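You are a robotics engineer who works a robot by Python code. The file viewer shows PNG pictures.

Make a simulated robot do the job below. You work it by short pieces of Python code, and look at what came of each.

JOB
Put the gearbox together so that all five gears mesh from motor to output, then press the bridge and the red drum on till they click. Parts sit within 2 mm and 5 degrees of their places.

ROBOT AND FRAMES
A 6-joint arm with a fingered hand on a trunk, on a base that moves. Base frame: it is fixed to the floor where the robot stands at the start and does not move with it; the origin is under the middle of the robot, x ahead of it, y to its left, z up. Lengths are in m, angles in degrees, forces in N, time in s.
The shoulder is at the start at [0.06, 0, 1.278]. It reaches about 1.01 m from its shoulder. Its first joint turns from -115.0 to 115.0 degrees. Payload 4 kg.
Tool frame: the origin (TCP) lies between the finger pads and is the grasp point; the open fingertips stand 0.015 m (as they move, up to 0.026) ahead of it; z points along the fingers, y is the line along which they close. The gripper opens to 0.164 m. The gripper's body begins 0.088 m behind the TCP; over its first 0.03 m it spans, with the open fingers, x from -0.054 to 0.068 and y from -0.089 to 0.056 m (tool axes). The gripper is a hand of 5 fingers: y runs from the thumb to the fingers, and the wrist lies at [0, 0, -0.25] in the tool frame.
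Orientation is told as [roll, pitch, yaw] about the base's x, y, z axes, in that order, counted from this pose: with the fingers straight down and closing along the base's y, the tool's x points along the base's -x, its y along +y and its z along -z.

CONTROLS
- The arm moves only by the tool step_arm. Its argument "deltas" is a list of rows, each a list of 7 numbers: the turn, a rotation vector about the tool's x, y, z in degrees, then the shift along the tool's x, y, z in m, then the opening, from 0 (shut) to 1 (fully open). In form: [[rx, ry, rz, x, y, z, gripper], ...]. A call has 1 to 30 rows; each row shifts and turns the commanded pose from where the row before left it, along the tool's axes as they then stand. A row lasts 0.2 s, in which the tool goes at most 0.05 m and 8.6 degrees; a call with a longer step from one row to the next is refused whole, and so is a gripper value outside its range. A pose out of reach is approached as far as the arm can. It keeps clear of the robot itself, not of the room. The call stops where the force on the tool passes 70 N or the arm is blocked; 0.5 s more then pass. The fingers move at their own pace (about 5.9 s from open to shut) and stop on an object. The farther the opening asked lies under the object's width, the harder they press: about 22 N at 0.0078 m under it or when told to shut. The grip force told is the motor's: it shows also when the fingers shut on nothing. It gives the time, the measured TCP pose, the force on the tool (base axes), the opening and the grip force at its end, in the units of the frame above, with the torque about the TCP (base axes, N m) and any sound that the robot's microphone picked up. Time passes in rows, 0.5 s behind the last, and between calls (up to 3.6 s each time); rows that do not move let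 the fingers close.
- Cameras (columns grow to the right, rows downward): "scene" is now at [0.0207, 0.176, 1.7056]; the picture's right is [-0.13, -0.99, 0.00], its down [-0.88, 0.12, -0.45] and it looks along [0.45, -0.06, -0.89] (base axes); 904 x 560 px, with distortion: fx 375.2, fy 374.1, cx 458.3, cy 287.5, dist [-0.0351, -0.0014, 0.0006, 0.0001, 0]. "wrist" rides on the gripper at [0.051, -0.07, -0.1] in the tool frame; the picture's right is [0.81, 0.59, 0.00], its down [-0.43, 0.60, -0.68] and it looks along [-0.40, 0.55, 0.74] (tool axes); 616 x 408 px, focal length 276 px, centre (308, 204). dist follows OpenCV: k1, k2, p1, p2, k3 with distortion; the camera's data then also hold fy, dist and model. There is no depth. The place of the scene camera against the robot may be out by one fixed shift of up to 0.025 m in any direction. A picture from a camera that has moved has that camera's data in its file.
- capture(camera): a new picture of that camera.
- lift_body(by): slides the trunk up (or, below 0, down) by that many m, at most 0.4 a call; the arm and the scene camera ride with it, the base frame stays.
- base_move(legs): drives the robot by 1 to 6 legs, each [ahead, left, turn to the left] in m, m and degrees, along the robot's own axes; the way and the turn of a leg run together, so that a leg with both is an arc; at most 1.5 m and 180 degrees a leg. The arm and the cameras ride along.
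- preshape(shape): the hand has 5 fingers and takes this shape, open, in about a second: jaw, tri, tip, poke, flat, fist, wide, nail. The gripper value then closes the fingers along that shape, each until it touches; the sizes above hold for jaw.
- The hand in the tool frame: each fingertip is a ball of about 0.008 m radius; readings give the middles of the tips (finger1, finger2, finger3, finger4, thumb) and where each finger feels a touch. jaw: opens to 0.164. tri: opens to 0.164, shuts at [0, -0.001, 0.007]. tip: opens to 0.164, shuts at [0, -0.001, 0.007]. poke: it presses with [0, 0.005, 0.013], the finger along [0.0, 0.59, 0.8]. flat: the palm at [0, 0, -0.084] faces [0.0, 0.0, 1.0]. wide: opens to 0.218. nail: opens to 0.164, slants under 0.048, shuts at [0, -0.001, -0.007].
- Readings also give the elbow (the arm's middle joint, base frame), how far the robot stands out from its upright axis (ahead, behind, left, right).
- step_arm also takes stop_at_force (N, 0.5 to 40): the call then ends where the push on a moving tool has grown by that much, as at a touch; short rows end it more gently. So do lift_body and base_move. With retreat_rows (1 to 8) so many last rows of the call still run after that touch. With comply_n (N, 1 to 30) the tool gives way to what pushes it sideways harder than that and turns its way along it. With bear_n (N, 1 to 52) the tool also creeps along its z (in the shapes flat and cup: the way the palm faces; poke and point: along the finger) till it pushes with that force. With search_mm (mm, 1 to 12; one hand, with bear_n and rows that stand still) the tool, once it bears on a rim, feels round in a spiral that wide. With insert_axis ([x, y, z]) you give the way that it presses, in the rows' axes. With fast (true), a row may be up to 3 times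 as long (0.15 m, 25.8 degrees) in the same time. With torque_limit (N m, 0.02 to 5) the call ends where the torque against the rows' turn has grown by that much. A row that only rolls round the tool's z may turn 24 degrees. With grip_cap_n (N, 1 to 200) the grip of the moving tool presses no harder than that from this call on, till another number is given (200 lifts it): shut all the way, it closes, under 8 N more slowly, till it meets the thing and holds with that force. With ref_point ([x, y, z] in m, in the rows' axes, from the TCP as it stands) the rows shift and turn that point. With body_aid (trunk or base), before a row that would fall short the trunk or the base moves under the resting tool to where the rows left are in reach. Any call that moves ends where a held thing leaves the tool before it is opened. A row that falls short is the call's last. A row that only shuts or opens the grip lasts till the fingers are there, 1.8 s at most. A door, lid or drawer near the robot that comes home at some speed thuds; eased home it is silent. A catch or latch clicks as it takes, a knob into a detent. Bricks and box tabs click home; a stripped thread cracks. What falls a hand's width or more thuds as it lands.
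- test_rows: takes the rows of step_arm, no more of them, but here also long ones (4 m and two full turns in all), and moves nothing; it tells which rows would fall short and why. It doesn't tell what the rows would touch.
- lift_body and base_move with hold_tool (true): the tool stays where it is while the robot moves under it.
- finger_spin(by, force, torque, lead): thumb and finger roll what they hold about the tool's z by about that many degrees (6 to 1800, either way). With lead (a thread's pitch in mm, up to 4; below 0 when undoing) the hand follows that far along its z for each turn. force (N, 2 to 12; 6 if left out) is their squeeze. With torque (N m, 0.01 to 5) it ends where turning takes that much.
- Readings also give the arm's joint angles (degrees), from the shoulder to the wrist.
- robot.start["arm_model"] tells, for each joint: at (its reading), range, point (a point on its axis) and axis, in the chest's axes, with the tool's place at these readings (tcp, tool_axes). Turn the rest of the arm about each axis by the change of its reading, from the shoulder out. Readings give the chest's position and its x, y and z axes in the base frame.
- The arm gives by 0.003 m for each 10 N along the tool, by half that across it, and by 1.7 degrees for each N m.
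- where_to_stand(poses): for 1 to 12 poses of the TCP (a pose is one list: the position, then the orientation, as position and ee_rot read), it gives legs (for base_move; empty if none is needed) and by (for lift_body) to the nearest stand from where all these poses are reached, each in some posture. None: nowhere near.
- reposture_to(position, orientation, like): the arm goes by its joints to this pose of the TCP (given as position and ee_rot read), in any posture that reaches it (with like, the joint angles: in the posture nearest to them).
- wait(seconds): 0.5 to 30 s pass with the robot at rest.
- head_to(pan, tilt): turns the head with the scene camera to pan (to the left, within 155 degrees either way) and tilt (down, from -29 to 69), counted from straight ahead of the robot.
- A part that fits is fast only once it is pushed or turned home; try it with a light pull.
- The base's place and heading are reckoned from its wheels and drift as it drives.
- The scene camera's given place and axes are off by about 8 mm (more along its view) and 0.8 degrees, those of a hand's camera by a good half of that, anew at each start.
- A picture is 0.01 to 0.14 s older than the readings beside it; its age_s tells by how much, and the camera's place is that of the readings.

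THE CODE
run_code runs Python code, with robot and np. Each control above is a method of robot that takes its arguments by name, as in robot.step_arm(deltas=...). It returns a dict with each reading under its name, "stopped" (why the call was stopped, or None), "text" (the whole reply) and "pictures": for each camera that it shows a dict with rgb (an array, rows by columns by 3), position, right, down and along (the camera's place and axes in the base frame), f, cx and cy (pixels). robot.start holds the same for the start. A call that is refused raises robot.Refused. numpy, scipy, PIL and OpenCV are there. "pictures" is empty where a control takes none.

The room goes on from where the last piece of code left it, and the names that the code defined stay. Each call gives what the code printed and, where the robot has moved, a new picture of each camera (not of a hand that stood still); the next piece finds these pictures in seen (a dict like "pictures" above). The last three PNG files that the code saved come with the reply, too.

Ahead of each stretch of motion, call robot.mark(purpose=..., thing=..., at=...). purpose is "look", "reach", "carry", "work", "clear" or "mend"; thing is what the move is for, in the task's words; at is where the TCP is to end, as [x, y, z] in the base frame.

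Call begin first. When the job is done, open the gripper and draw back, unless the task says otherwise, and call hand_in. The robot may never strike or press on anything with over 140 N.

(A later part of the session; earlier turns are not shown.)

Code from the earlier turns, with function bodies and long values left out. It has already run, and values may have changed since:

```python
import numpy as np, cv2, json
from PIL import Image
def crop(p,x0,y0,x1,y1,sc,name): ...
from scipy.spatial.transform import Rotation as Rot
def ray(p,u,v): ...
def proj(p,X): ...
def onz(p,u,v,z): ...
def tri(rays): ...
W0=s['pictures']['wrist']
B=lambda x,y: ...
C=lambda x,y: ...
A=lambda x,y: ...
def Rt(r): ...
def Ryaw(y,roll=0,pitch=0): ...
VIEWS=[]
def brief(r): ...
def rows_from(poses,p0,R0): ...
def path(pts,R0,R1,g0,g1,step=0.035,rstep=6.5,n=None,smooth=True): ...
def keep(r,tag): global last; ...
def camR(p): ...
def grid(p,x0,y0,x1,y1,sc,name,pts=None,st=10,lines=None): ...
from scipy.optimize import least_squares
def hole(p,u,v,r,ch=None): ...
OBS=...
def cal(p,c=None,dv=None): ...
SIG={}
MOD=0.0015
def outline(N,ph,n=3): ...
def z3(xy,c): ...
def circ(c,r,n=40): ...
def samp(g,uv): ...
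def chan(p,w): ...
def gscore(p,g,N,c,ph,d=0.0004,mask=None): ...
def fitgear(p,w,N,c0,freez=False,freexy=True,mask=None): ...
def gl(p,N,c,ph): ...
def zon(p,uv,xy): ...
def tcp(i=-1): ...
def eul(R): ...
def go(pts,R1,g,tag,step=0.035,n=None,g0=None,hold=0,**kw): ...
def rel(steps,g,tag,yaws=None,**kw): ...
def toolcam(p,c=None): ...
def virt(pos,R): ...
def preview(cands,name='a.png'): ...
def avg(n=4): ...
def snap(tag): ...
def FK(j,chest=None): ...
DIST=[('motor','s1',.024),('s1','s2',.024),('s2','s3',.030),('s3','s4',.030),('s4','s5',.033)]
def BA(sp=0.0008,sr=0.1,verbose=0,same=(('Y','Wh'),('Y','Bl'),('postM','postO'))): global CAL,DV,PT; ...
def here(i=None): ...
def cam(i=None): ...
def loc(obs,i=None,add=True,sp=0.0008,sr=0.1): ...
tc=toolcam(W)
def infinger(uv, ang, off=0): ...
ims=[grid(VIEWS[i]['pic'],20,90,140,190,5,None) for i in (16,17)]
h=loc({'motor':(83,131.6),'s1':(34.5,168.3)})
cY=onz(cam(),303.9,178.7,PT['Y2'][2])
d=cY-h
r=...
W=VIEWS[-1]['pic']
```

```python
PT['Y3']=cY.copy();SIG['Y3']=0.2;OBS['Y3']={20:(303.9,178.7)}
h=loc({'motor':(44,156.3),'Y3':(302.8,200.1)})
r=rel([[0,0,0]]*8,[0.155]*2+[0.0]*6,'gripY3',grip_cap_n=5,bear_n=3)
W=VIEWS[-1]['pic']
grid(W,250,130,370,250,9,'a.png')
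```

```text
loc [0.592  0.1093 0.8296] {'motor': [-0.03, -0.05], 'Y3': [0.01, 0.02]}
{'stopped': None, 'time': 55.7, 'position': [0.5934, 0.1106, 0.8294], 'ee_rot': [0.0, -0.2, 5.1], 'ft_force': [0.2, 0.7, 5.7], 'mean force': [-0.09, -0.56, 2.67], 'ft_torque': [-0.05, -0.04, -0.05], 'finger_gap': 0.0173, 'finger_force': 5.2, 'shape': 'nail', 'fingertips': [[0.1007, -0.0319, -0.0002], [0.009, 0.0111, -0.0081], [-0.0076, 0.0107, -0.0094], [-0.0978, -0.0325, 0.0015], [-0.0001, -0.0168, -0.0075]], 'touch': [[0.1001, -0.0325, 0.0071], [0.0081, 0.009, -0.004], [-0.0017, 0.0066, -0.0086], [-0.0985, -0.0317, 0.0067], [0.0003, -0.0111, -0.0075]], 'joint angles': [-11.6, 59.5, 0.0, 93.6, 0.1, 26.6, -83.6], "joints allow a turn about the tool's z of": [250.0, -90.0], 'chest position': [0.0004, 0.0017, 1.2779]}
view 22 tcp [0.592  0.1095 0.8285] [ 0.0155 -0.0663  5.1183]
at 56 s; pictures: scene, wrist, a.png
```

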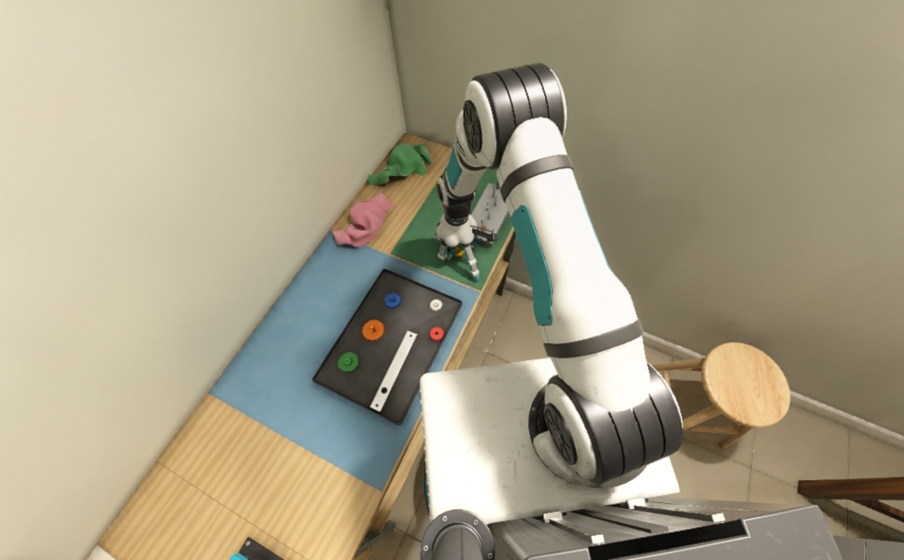

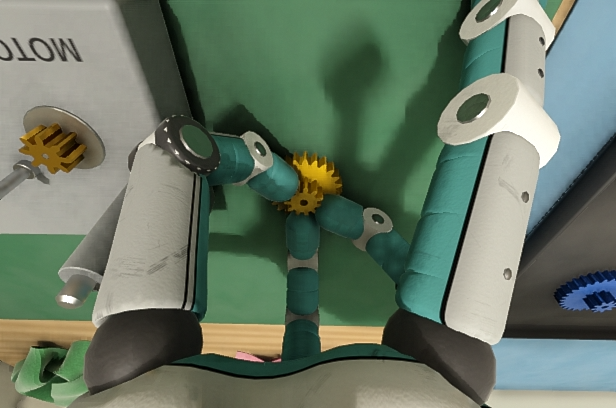

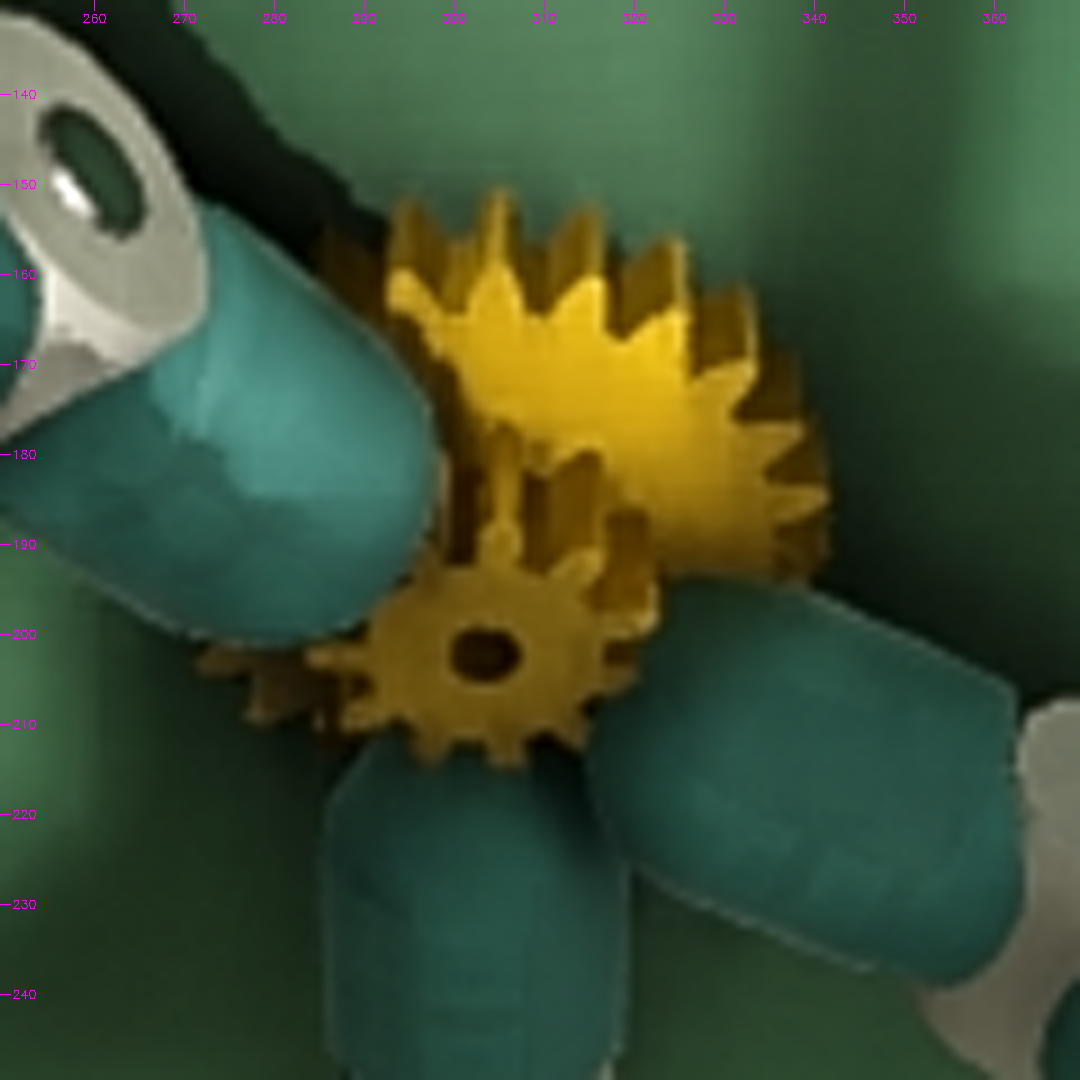

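```python
def outline(N,ph,n=3):
    rp=MOD*N/2; prof=[(rp-1.25*MOD,0.00135),(rp,0.00100),(rp+MOD,0.00035)]
    if N<=12: prof=[(rp-1.3*MOD,0.0009),(rp-0.0002,0.00090),(rp+0.0009,0.00035)]
    k=np.radians(ph)+2*np.pi*np.arange(N)/N
    loc_=np.array([(r,-w) for r,w in prof]+[(r,w) for r,w in prof[::-1]])
    pts=np.stack([np.cos(k)[:,None]*loc_[:,0]-np.sin(k)[:,None]*loc_[:,1],np.sin(k)[:,None]*loc_[:,0]+np.cos(k)[:,None]*loc_[:,1]],-1).reshape(-1,2)
    nx=np.roll(pts,-1,0); d=nx-pts; L=np.linalg.norm(d,axis=1); nr=np.c_[d[:,1],-d[:,0]]/L[:,None]
    S=np.vstack([pts+d*(j+.5)/n for j in range(n)]); return pts,S,np.tile(nr,(n,1)),np.tile(L,n)/n
HP=0.0084;HW=0.006
def gpose(x): return x[:3]*1e-3,Rot.from_rotvec(np.radians([x[3],x[4],0])).as_matrix()
def pnpgear(p,Nw,Np,bore,wt,wb,pt,z0=0.005,zs=5):
    def model(x):
        c,R=gpose(x)
        def ring(N,r,z,ph): a=np.radians(ph)+2*np.pi*np.arange(N)/N; return proj(p,c+np.c_[r*np.cos(a),r*np.sin(a),np.full(N,z)]@R.T)
        rw=MOD*Nw/2+0.0014
        return proj(p,c),ring(Nw,rw,-HP,x[5]),ring(Nw,rw,-HP-HW,x[5]),ring(Np,MOD*Np/2+0.0007,0,x[6])
    def res(x):
        out=[]
        for M,O,w in zip(model(x),([bore],wt,wb,pt),(3,1,.7,1)):
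            for o in O:
                e=M-o; out+=list(w*e[np.argmin((e**2).sum(1))])
        return np.array(out+[(x[2]-z0*1e3)/zs*.5,x[3]/30,x[4]/30])
    c=onz(p,*bore,z0)*1e3
    best=min((least_squares(res,np.r_[c,0,0,a*120/Nw,b*120/Np]) for a in range(3) for b in range(3)),key=lambda o:o.cost)
    sd=0.5*np.sqrt(np.diag(np.linalg.inv(best.jac.T@best.jac)))
    print('pose',best.x.round(2),'sd',sd.round(2),'rms',np.sqrt((best.fun**2).mean()).round(2));return best.x
def glines(p,x,Nw,Np):
    c,R=gpose(x);L=[]
    for N,z,ph in((Nw,-HP,x[5]),(Np,0,x[6])):
        q=outline(N,ph)[0];q=np.vstack([q,q[:1]]);L.append(proj(p,c+z3(q,[0,0,z])@R.T))
    return L
def Z(L,x0=250,y0=130,sc=9): return [(x0+(a+.5)/sc-.5,y0+(b+.5)/sc-.5) for a,b in L]
tc=toolcam(VIEWS[22]['pic'])
x22=pnpgear(tc,24,12,Z([(486,654)])[0],Z([(400,272),(500,268),(595,278),(680,312),(748,365),(800,428),(825,497),(200,662),(250,715)]),Z([(410,200),(500,188),(595,205),(678,238),(745,288)]),Z([(505,522),(595,552),(652,615),(345,725),(308,658)]))
grid(tc,250,130,370,250,9,'a.png',lines=glines(tc,x22,24,12))
tc=toolcam(VIEWS[21]['pic'])
x21=pnpgear(tc,24,12,Z([(479,635)])[0],Z([(432,243),(535,245),(630,268),(712,308),(772,368),(812,435),(175,625),(220,680),(283,725)]),Z([(442,175),(535,170),(625,198),(703,237)]),Z([(415,505),(520,503),(607,540),(655,607),(645,685),(585,740),(488,766),(392,745),(322,695),(302,625)]))
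grid(tc,250,130,370,250,9,'b.png',lines=glines(tc,x21,24,12))
```

```text
pose [ 0.23  1.33  4.8  -2.9   0.66  6.95 19.99] sd [0.2  0.28 0.42 0.69 0.5  0.37 0.78] rms 0.64
pose [-0.05 -0.5   4.69  1.16  1.84  1.14  3.12] sd [0.2  0.27 0.41 0.6  0.47 0.32 0.53] rms 0.97
at 56 s; pictures: a.png, b.png
```

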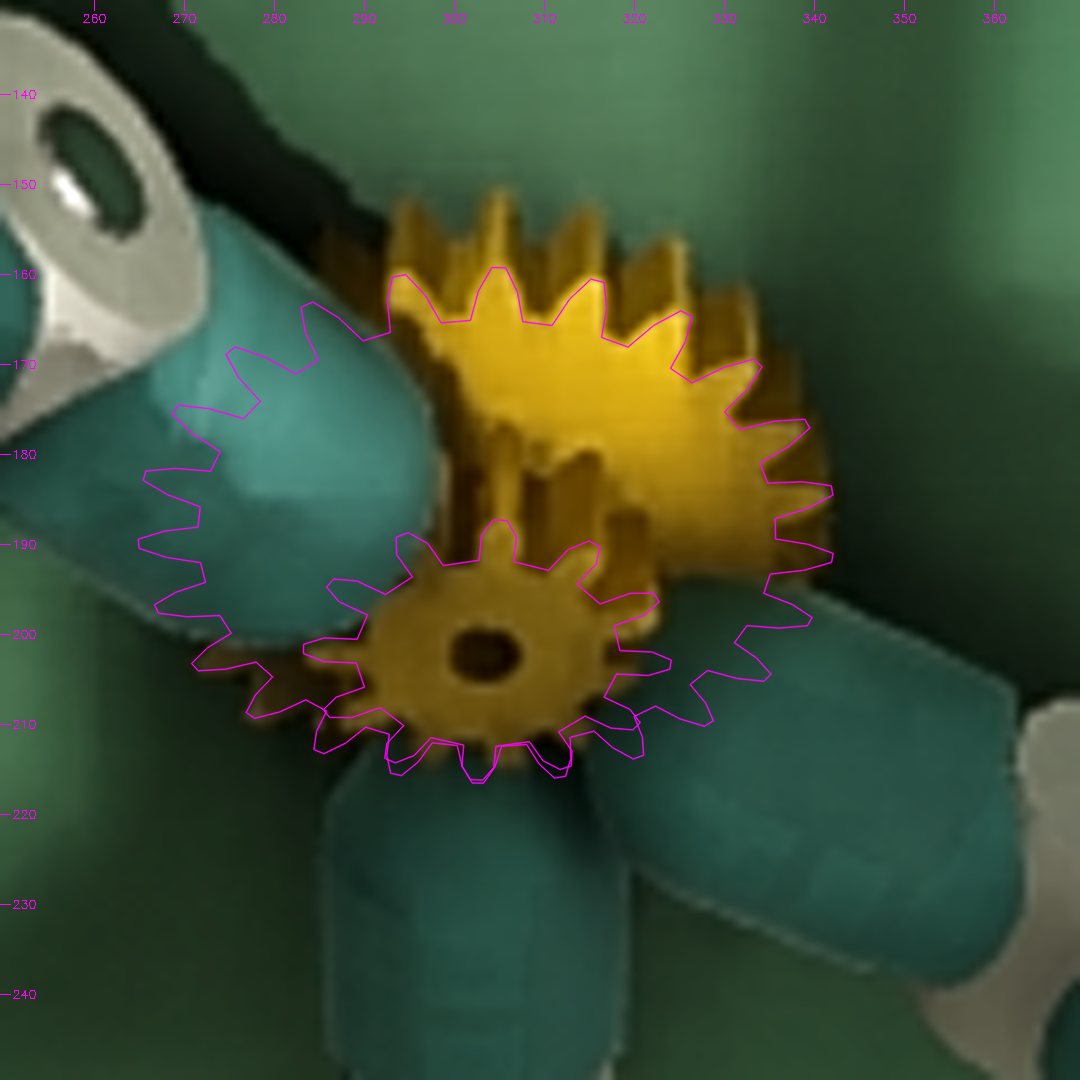

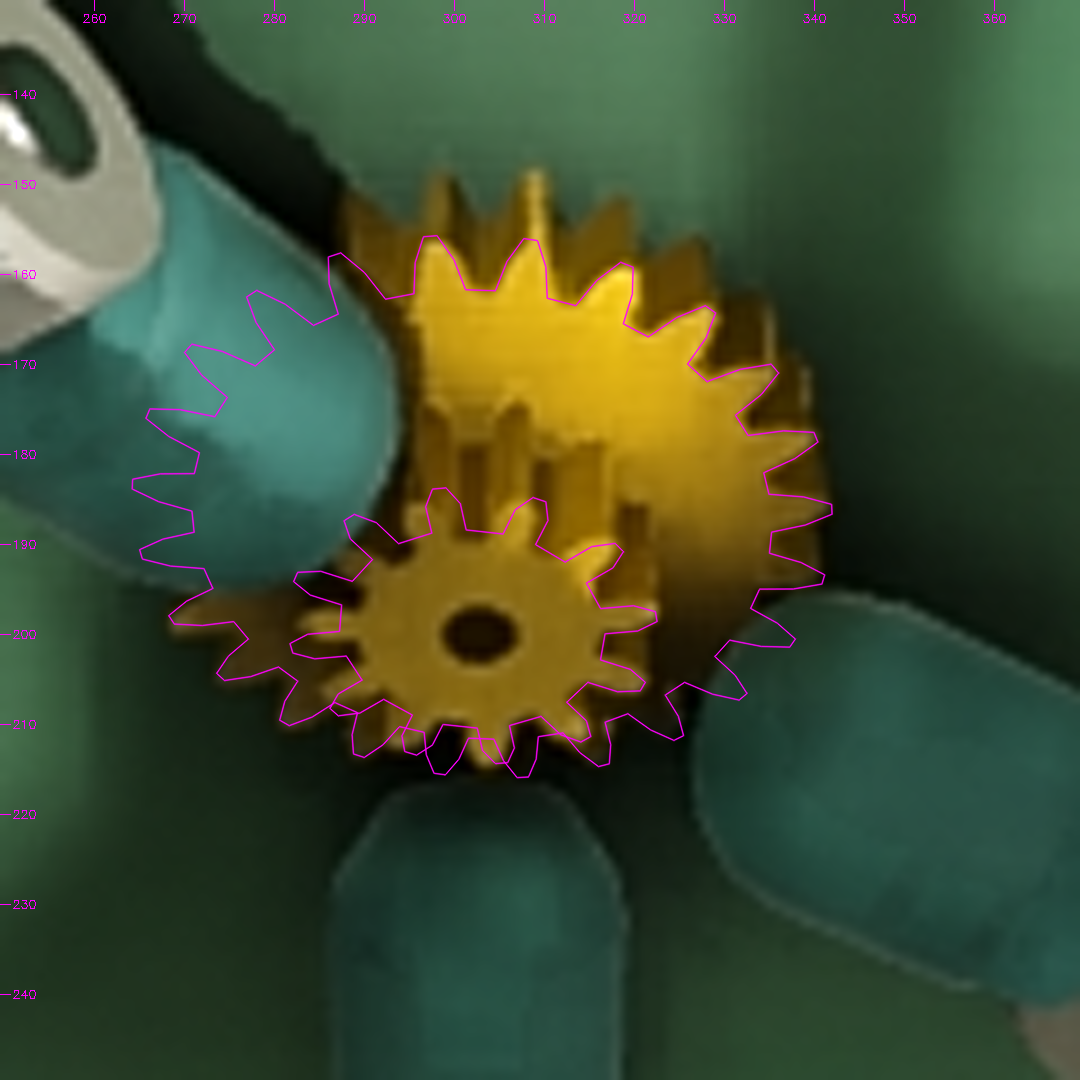

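```python
def outline(N,ph,n=3):
    rp=MOD*N/2; prof=[(rp-1.25*MOD,0.00135),(rp,0.00100),(rp+MOD,0.00035)]
    if N<=13: prof=[(rp-1.15*MOD,0.0010),(rp,0.00090),(rp+0.0014,0.0003)]
    k=np.radians(ph)+2*np.pi*np.arange(N)/N
    loc_=np.array([(r,-w) for r,w in prof]+[(r,w) for r,w in prof[::-1]])
    pts=np.stack([np.cos(k)[:,None]*loc_[:,0]-np.sin(k)[:,None]*loc_[:,1],np.sin(k)[:,None]*loc_[:,0]+np.cos(k)[:,None]*loc_[:,1]],-1).reshape(-1,2)
    nx=np.roll(pts,-1,0); d=nx-pts; L=np.linalg.norm(d,axis=1); nr=np.c_[d[:,1],-d[:,0]]/L[:,None]
    S=np.vstack([pts+d*(j+.5)/n for j in range(n)]); return pts,S,np.tile(nr,(n,1)),np.tile(L,n)/n
def pnpgear(p,Nw,Np,bore,wt,wb,pt,z0=0.005,zs=5):
    def model(x):
        c,R=gpose(x)
        def ring(N,r,z,ph): a=np.radians(ph)+2*np.pi*np.arange(N)/N; return proj(p,c+np.c_[r*np.cos(a),r*np.sin(a),np.full(N,z)]@R.T)
        rw=MOD*Nw/2+0.0014
        return proj(p,c),ring(Nw,rw,-HP,x[5]),ring(Nw,rw,-HP-HW,x[5]),ring(Np,MOD*Np/2+0.0013,0,x[6])
    def res(x):
        out=[]
        for M,O,w in zip(model(x),([bore],wt,wb,pt),(3,1,.7,1)):
            for o in O:
                e=M-o; out+=list(w*e[np.argmin((e**2).sum(1))])
        return np.array(out+[(x[2]-z0*1e3)/zs*.5,x[3]/30,x[4]/30])
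    c=onz(p,*bore,z0)*1e3
    best=min((least_squares(res,np.r_[c,0,0,a*120/Nw,b*120/Np]) for a in range(3) for b in range(3)),key=lambda o:o.cost)
    print('pose',best.x.round(2),'rms',np.sqrt((best.fun**2).mean()).round(2));return best.x
DIST[1]=('s1','s2',0.02325)
tc=toolcam(VIEWS[22]['pic'])
x22=pnpgear(tc,24,11,Z([(486,654)])[0],Z([(400,272),(500,268),(595,278),(680,312),(748,365),(800,428),(825,497),(200,662),(250,715)]),Z([(410,200),(500,188),(595,205),(678,238),(745,288)]),Z([(505,522),(595,552),(652,615),(345,725),(308,658)]))
grid(tc,250,130,370,250,9,'a.png',lines=glines(tc,x22,24,11))
tc=toolcam(VIEWS[21]['pic'])
x21=pnpgear(tc,24,11,Z([(479,635)])[0],Z([(432,243),(535,245),(630,268),(712,308),(772,368),(812,435),(175,625),(220,680),(283,725)]),Z([(442,175),(535,170),(625,198),(703,237)]),Z([(415,505),(520,503),(607,540),(655,607),(645,685),(585,740),(488,766),(392,745),(322,695),(302,625)]))
grid(tc,250,130,370,250,9,'b.png',lines=glines(tc,x21,24,11))
grid(avg(),250,130,370,250,9,'c.png')
```

```text
pose [ 0.44  1.36  4.4  -1.69  0.77  6.95 -1.01] rms 0.34
pose [-0.38 -0.28  4.96 -0.69  0.5  15.84 24.67] rms 0.25
at 56 s; pictures: a.png, b.png, c.png
```

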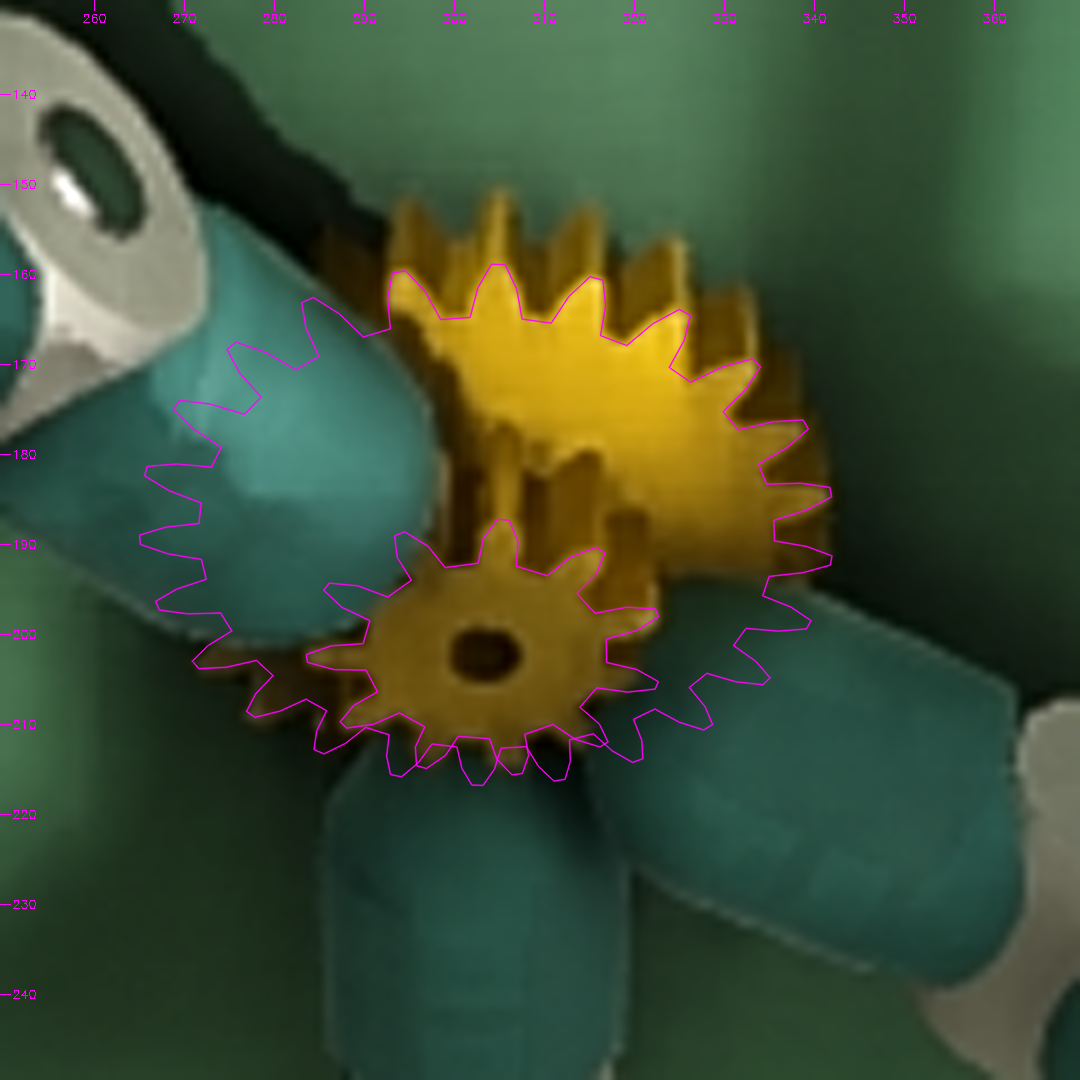

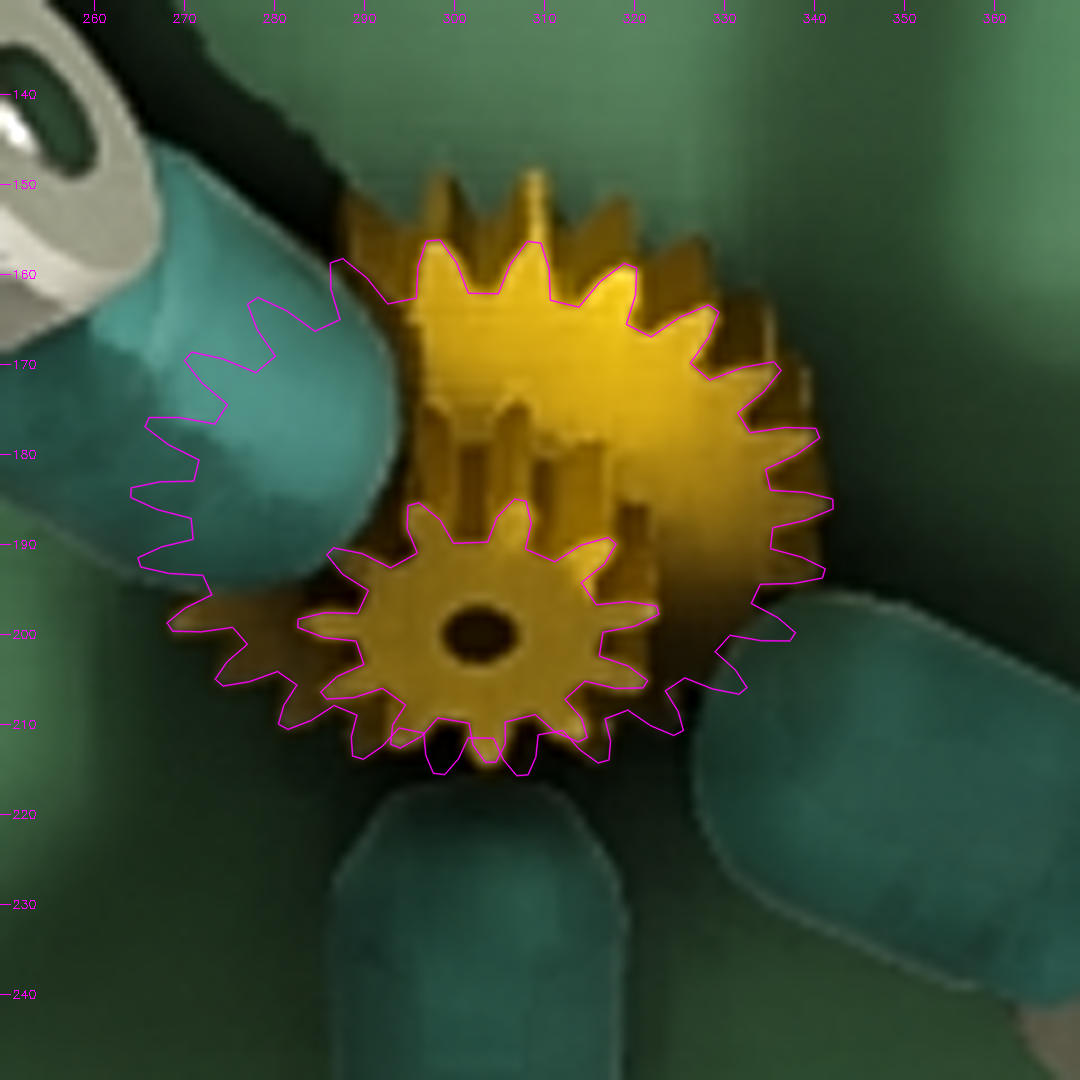

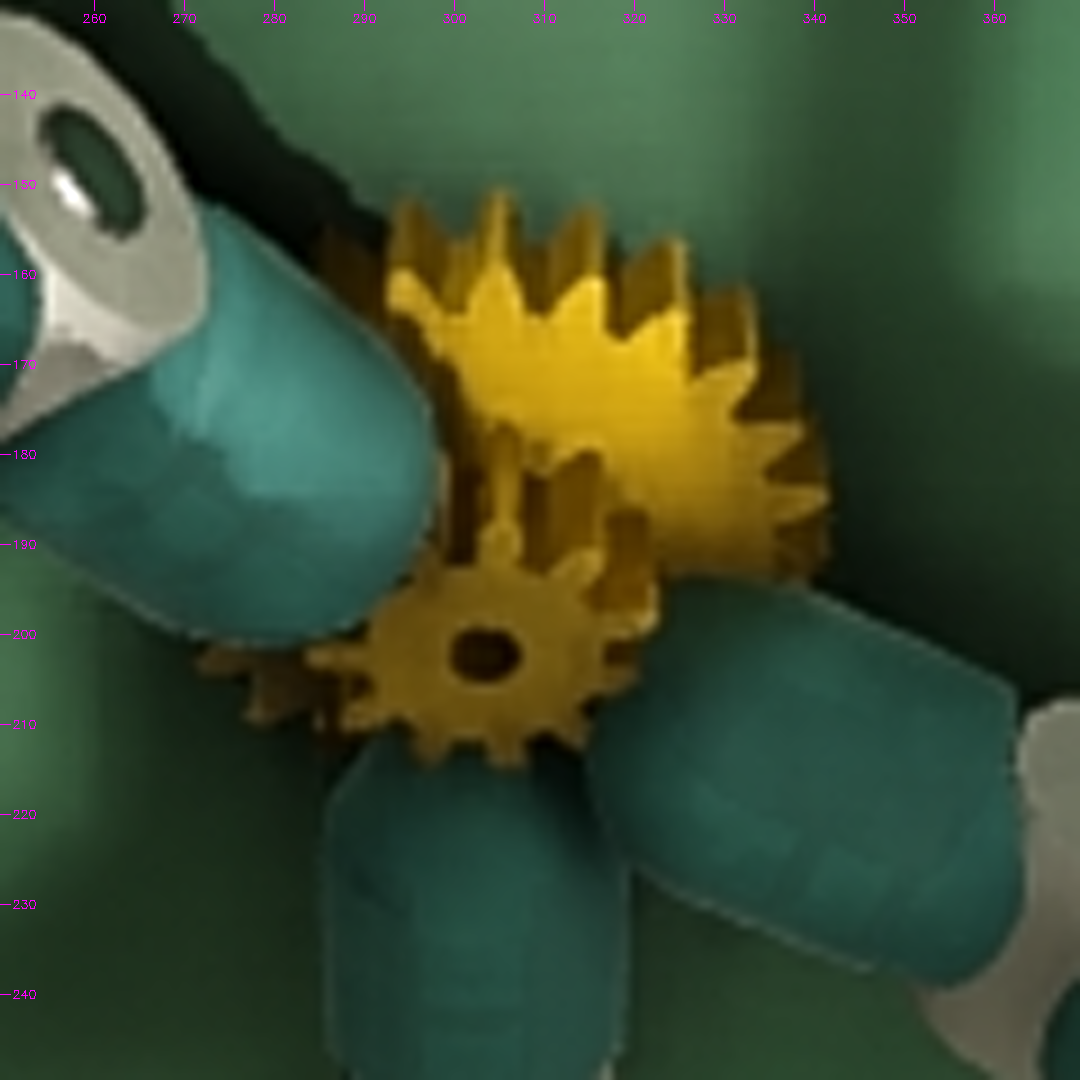

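```python
robot.mark(purpose='carry',thing='yellow gear',at=[0.6655,0.032,0.86])
r=rel([[0,0,0.001],[0,0,0.002],[0,0,0.004],[0,0,0.005],[0,0,0.004]],0.0,'liftY3')
W=VIEWS[-1]['pic']
grid(W,250,130,370,250,9,'a.png',lines=glines(toolcam(W),x22,24,11))
```

```text
{'stopped': None, 'time': 57.1, 'position': [0.5932, 0.1092, 0.8445], 'ee_rot': [-0.1, -0.1, 5.1], 'ft_force': [0.3, -0.2, -0.2], 'ft_torque': [-0.03, -0.03, -0.02], 'finger_gap': 0.0166, 'finger_force': 4.8, 'shape': 'nail', 'fingertips': [[0.0937, -0.0309, 0.0036], [0.0091, 0.0108, -0.008], [-0.0072, 0.0093, -0.008], [-0.0944, -0.0294, 0.0032], [-0.0001, -0.0168, -0.0075]], 'touch': [None, [0.0068, 0.0057, -0.0071], [-0.0027, 0.0064, -0.0079], None, [-0.0003, -0.0109, -0.0076]], 'joint angles': [-11.6, 57.5, 0.0, 94.8, -0.1, 27.5, -83.5], "joints allow a turn about the tool's z of": [250.0, -90.0], 'chest position': [0.0006, 0.0018, 1.2778]}
view 23 tcp [0.5919 0.1097 0.8434] [-0.0602 -0.1687  5.0163]
at 57 s; pictures: scene, wrist, a.png
```

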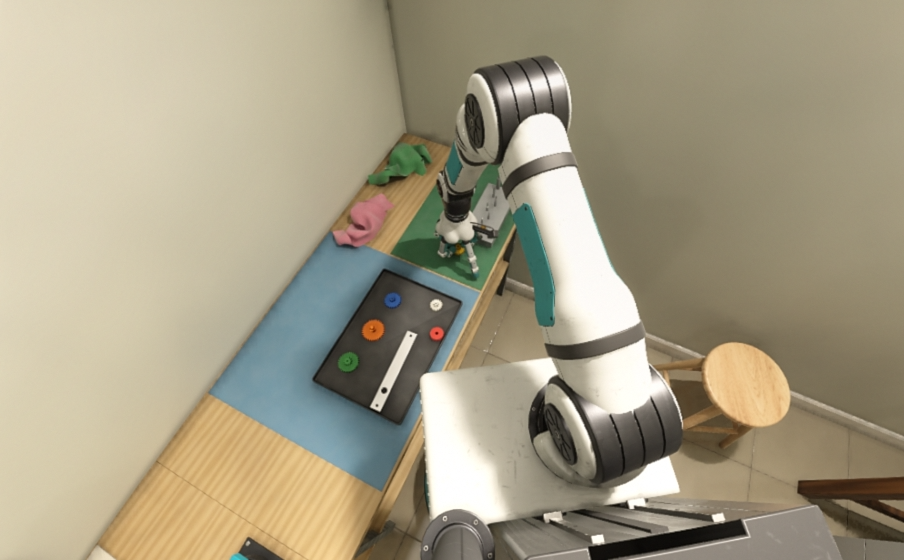

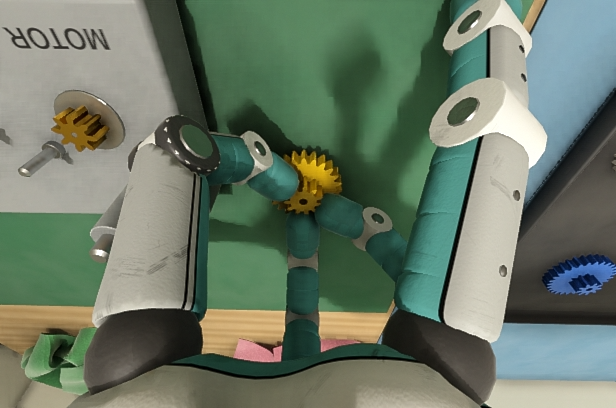

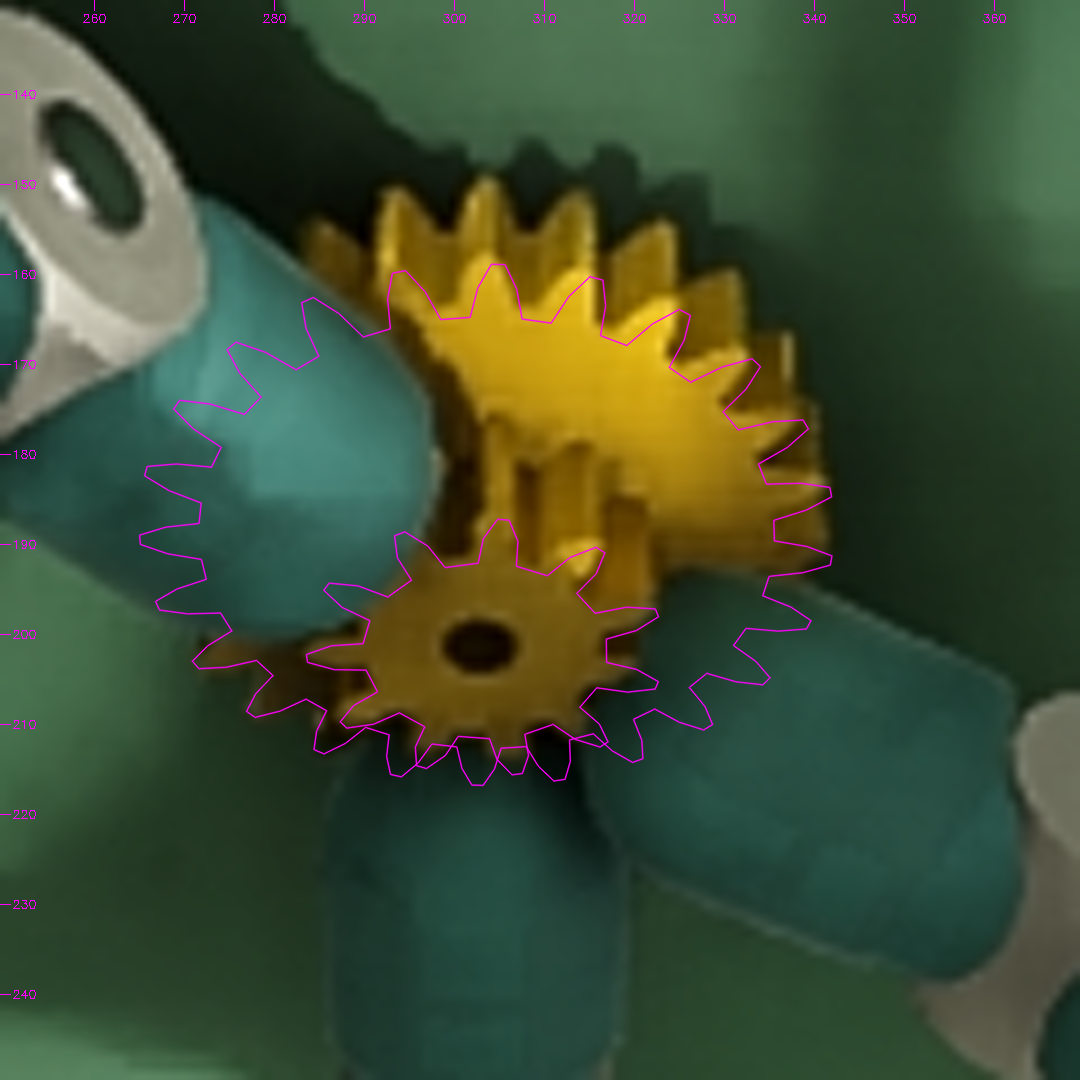

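```python
def hand_pts(pos,yaw,rt=16,out=(100,-3.5)):
    P_=[]
    for name,a in(('th',-90),('f2',126),('f3',54),('f1',198),('f4',-18)):
        if name in('f1','f4'): ch=[(out[0],out[1],9),(out[0]-9,out[1]+19,11),(out[0]*.5+28,44,13),(40,95,12)]
        else: ch=[(rt,7,9),(rt+20,15,11.5),(57+(rt-16)*.7,42,14),(40,95,12)]
        ch=np.array(ch,float);c=np.vstack([np.linspace(p,q,12) for p,q in zip(ch[:-1],ch[1:])])*1e-3
        t=np.radians(a+yaw)
        P_+=[(name,np.array(pos)+[r_*np.cos(t),r_*np.sin(t),z],w) for r_,z,w in c]
    return P_
def clearance(pos,yaw,skip=(),extra=(),**kw):
    ob=[]
    for k in('s1','s2','s3','s4','s5'):
        if k not in skip: ob+=[(k,PT[k],0.0017),(k,PT[k]-[0,0,.014],0.0032)]
    for k in('postM','postO'): ob+=[(k,PT[k],0.003),(k,PT[k]-[0,0,.007],0.0062)]
    ob+=list(extra);out={}
    for n,p,w in hand_pts(pos,yaw,**kw):
        for k,t,r_ in ob:
            d=np.hypot(max(0,np.linalg.norm((p-t)[:2])-r_),max(0,p[2]-t[2]))-w
            out[(n,k)]=min(out.get((n,k),1),d)
    return [(k,round(float(v)*1e3,1)) for k,v in sorted(out.items(),key=lambda t:t[1])[:2]]
for k in('s1','s2','s3','s4'):
    print(k)
    for y in range(-60,61,8):
        pos=PT[k]-[0,0,0.0045];sk=['s%d'%i for i in range(1,int(k[1])+1)]
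        print('  ',y,clearance(pos,y,skip=sk),clearance(pos,y,skip=sk,rt=21,out=(118,10))[0])
```

```text
s1
   -60 [(('f3', 's3'), 2.9), (('f3', 's2'), 8.6)] (('f3', 's3'), 2.9)
   -52 [(('f3', 's3'), 8.7), (('f3', 's2'), 10.8)] (('f3', 's3'), 9.1)
   -44 [(('f3', 's2'), 12.9), (('th', 's2'), 13.4)] (('f3', 's3'), 14.7)
   -36 [(('f4', 's4'), 7.9), (('th', 's2'), 11.3)] (('th', 's2'), 13.2)
   -28 [(('f4', 's4'), 0.1), (('th', 's2'), 9.1)] (('f4', 's4'), 9.1)
   -20 [(('f4', 's4'), -1.8), (('f4', 's5'), 4.3)] (('f4', 's5'), 3.5)
   -12 [(('f4', 's5'), -9.0), (('f2', 'postM'), 2.3)] (('f4', 's5'), -10.4)
   -4 [(('f2', 'postM'), -3.6), (('f4', 's5'), -1.4)] (('f2', 'postM'), -3.0)
   4 [(('f2', 'postM'), -9.7), (('th', 's2'), -1.5)] (('f2', 'postM'), -9.1)
   12 [(('f2', 'postM'), -12.9), (('th', 's2'), -4.7)] (('f2', 'postM'), -12.4)
   20 [(('f2', 'postM'), -12.9), (('th', 's2'), -8.0)] (('f2', 'postM'), -12.4)
   28 [(('th', 's2'), -10.0), (('f2', 'postM'), -9.2)] (('th', 's2'), -9.5)
   36 [(('th', 's2'), -8.8), (('f2', 'postM'), -3.2)] (('th', 's2'), -8.1)
   44 [(('th', 's2'), -5.5), (('th', 's3'), 1.7)] (('th', 's2'), -4.9)
   52 [(('th', 's3'), -3.8), (('th', 's2'), -2.3)] (('th', 's3'), -4.6)
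   60 [(('th', 's3'), -8.0), (('th', 's2'), 0.7)] (('th', 's3'), -10.5)
s2
   -60 [(('f3', 's3'), -9.9), (('f1', 'postM'), 2.6)] (('f3', 's3'), -9.3)
   -52 [(('f3', 's3'), -10.5), (('f1', 'postM'), 7.6)] (('f3', 's3'), -10.1)
   -44 [(('f3', 's3'), -6.6), (('f1', 'postM'), 14.7)] (('f3', 's3'), -6.0)
   -36 [(('f3', 's3'), -2.4), (('f1', 'postM'), 23.0)] (('f3', 's3'), -1.8)
   -28 [(('f3', 's3'), 1.6), (('f2', 'postM'), 21.0)] (('f3', 's3'), 2.3)
   -20 [(('f3', 's3'), 5.5), (('f4', 's5'), 13.1)] (('f3', 's3'), 6.1)
   -12 [(('f4', 's5'), 1.8), (('f4', 'postO'), 8.0)] (('f4', 'postO'), -1.5)
   -4 [(('f4', 's5'), -9.0), (('f2', 'postM'), 3.2)] (('f4', 'postO'), -9.9)
   4 [(('f4', 's5'), -5.2), (('f2', 'postM'), -0.4)] (('f2', 'postM'), -3.2)
   12 [(('f2', 'postM'), -0.4), (('f4', 's5'), 5.9)] (('f2', 'postM'), -3.1)
   20 [(('f2', 'postM'), 3.3), (('f4', 's5'), 17.2)] (('f2', 'postM'), 1.5)
   28 [(('f2', 'postM'), 9.1), (('th', 's4'), 13.1)] (('f2', 'postM'), 7.4)
   36 [(('th', 's4'), 7.3), (('th', 's3'), 12.9)] (('th', 's4'), 6.6)
   44 [(('th', 's4'), 1.8), (('th', 's3'), 9.7)] (('th', 's4'), 0.3)
   52 [(('th', 's4'), -2.4), (('th', 's3'), 6.2)] (('th', 's4'), -5.1)
   60 [(('th', 's4'), -3.7), (('th', 's3'), 2.4)] (('th', 's4'), -7.1)
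s3
   -60 [(('f1', 'postM'), -2.0), (('f3', 's5'), 8.9)] (('f3', 's5'), 8.1)
   -52 [(('f1', 'postM'), -11.4), (('f3', 's5'), 14.8)] (('f1', 'postM'), 3.9)
   -44 [(('f1', 'postM'), -6.8), (('f3', 's4'), 18.5)] (('f1', 'postM'), 6.3)
   -36 [(('f1', 'postM'), 5.6), (('th', 's4'), 16.6)] (('f1', 'postM'), 14.6)
   -28 [(('f4', 'postO'), 7.8), (('th', 's4'), 14.1)] (('th', 's4'), 14.7)
   -20 [(('f4', 'postO'), -4.8), (('th', 's4'), 11.1)] (('f4', 'postO'), 6.5)
   -12 [(('f4', 'postO'), -11.2), (('th', 's4'), 7.8)] (('f4', 'postO'), 2.6)
   -4 [(('f4', 'postO'), -3.7), (('th', 's4'), 4.2)] (('th', 's4'), 4.8)
   4 [(('th', 's4'), 0.3), (('f4', 'postO'), 8.9)] (('th', 's4'), 0.9)
   12 [(('th', 's4'), -3.7), (('f4', 'postO'), 21.3)] (('th', 's4'), -3.2)
   20 [(('th', 's4'), -7.6), (('th', 's5'), 21.6)] (('th', 's4'), -7.4)
   28 [(('th', 's4'), -9.9), (('th', 's5'), 15.7)] (('th', 's4'), -10.1)
   36 [(('th', 's4'), -8.2), (('th', 's5'), 9.7)] (('th', 's4'), -7.9)
   44 [(('th', 's4'), -4.3), (('th', 's5'), 4.0)] (('th', 's4'), -3.8)
   52 [(('th', 's5'), -0.6), (('th', 's4'), -0.3)] (('th', 's5'), -3.1)
   60 [(('th', 's5'), -2.7), (('th', 's4'), 3.6)] (('th', 's5'), -6.0)
s4
   -60 [(('f3', 's5'), -9.7), (('f1', 'postM'), 2.6)] (('f3', 's5'), -9.2)
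   -52 [(('f3', 's5'), -11.0), (('f1', 'postM'), 4.9)] (('f3', 's5'), -10.6)
   -44 [(('f3', 's5'), -6.6), (('f1', 'postM'), 15.6)] (('f3', 's5'), -6.0)
   -36 [(('f3', 's5'), -2.0), (('f2', 's5'), 25.6)] (('f3', 's5'), -1.4)
   -28 [(('f3', 's5'), 2.4), (('f2', 's5'), 27.5)] (('f3', 's5'), 3.0)
   -20 [(('f3', 's5'), 6.7), (('f4', 'postO'), 20.1)] (('f3', 's5'), 7.3)
   -12 [(('f3', 's5'), 10.6), (('f4', 'postO'), 12.9)] (('f3', 's5'), 11.2)
   -4 [(('f4', 'postO'), 7.9), (('f3', 's5'), 14.2)] (('f3', 's5'), 14.7)
   4 [(('f4', 'postO'), 7.4), (('f3', 's5'), 17.2)] (('f3', 's5'), 17.4)
   12 [(('f4', 'postO'), 11.7), (('f3', 's5'), 19.4)] (('f3', 's5'), 20.2)
   20 [(('f4', 'postO'), 18.5), (('th', 's5'), 20.0)] (('th', 's5'), 21.1)
   28 [(('th', 's5'), 17.9), (('f3', 's5'), 23.6)] (('th', 's5'), 18.3)
   36 [(('th', 's5'), 15.2), (('f3', 's5'), 25.6)] (('th', 's5'), 15.5)
   44 [(('th', 's5'), 11.7), (('th', 'postO'), 22.5)] (('th', 's5'), 12.4)
   52 [(('th', 's5'), 7.9), (('th', 'postO'), 17.5)] (('th', 's5'), 8.5)
   60 [(('th', 's5'), 3.7), (('th', 'postO'), 13.4)] (('th', 's5'), 4.4)
at 57 s; pictures: none, as the robot has not moved
```

```python
def shift(i,j,box=(296,150,335,212)):
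    x0,y0,x1,y1=box
    a,b=[cv2.Laplacian(cv2.GaussianBlur(np.log(VIEWS[k]['pic']['rgb'][...,0].astype(np.float32)+15),(0,0),1.0),cv2.CV_32F) for k in(i,j)]
    m=cv2.matchTemplate(b[y0-6:y1+6,x0-6:x1+6],a[y0:y1,x0:x1],cv2.TM_CCOEFF_NORMED)
    m=cv2.resize(m,None,fx=10,fy=10,interpolation=cv2.INTER_CUBIC);_,v,_,l=cv2.minMaxLoc(m)
    return (np.array(l)+.5)/10-.5-6,v
r=go([[0.5925,0.109,0.88],[0.594,0.108,0.908]],Ryaw(2),0.0,'upY',n=7)
sft=shift(23,len(VIEWS)-1);print(sft)
if not r['stopped'] and np.abs(sft[0]).max()<1:
    r=go([[0.60,0.104,0.925],[0.64,0.075,0.926],[0.6655,0.0321,0.921]],Ryaw(-47),0.0,'overS1',n=14)
    print(shift(23,len(VIEWS)-1))
W=VIEWS[-1]['pic']
grid(W,250,130,370,250,9,'a.png')
grid(W,240,70,390,170,8,'b.png',pts=proj(cam(),np.array([PT[k] for k in('motor','s1','s2','postM')])))
```

```text
{'stopped': None, 'time': 59.0, 'position': [0.5946, 0.1086, 0.9075], 'ee_rot': [-0.1, 0.3, 2.1], 'ft_force': [0.8, -0.2, 0.1], 'ft_torque': [0.0, 0.01, -0.01], 'finger_gap': 0.0166, 'finger_force': 4.9, 'shape': 'nail', 'fingertips': [[0.0937, -0.0309, 0.0036], [0.0091, 0.0108, -0.008], [-0.0072, 0.0093, -0.008], [-0.0944, -0.0294, 0.0032], [-0.0001, -0.0168, -0.0075]], 'touch': [None, [0.0069, 0.0058, -0.006], [-0.0018, 0.0058, -0.0079], None, [-0.0001, -0.0112, -0.0072]], 'joint angles': [-11.4, 49.3, 0.0, 98.0, -0.2, 32.8, -80.6], "joints allow a turn about the tool's z of": [250.0, -90.0], 'chest position': [0.0005, 0.0017, 1.2778]}
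view 24 tcp [0.5941 0.1074 0.9081] [-0.2517  0.3037  2.123 ]
(array([-0.05, -0.05]), 0.9548770785331726)
{'stopped': None, 'time': 62.3, 'position': [0.6673, 0.033, 0.9205], 'ee_rot': [0.4, 0.1, -47.0], 'ft_force': [-0.1, -0.5, -1.2], 'ft_torque': [0.02, 0.02, 0.01], 'finger_gap': 0.0166, 'finger_force': 4.8, 'shape': 'nail', 'fingertips': [[0.0937, -0.0309, 0.0036], [0.0087, 0.0126, -0.0083], [-0.0071, 0.0104, -0.0089], [-0.0933, -0.0301, 0.0022], [-0.0001, -0.0168, -0.0075]], 'touch': [None, [0.0056, 0.0062, -0.0067], [-0.0016, 0.0062, -0.008], None, [0.0006, -0.0113, -0.0072]], 'joint angles': [-2.9, 54.3, 0.0, 84.7, 0.4, 40.5, -40.4], "joints allow a turn about the tool's z of": [210.0, -130.0], 'chest position': [0.0013, 0.0013, 1.2776]}
view 25 tcp [0.6659 0.0335 0.9207] [  0.3348  -0.0655 -47.0069]
(array([ 0.55, -0.55]), 0.5372422933578491)
at 62 s; pictures: scene, wrist, a.png, b.png
```

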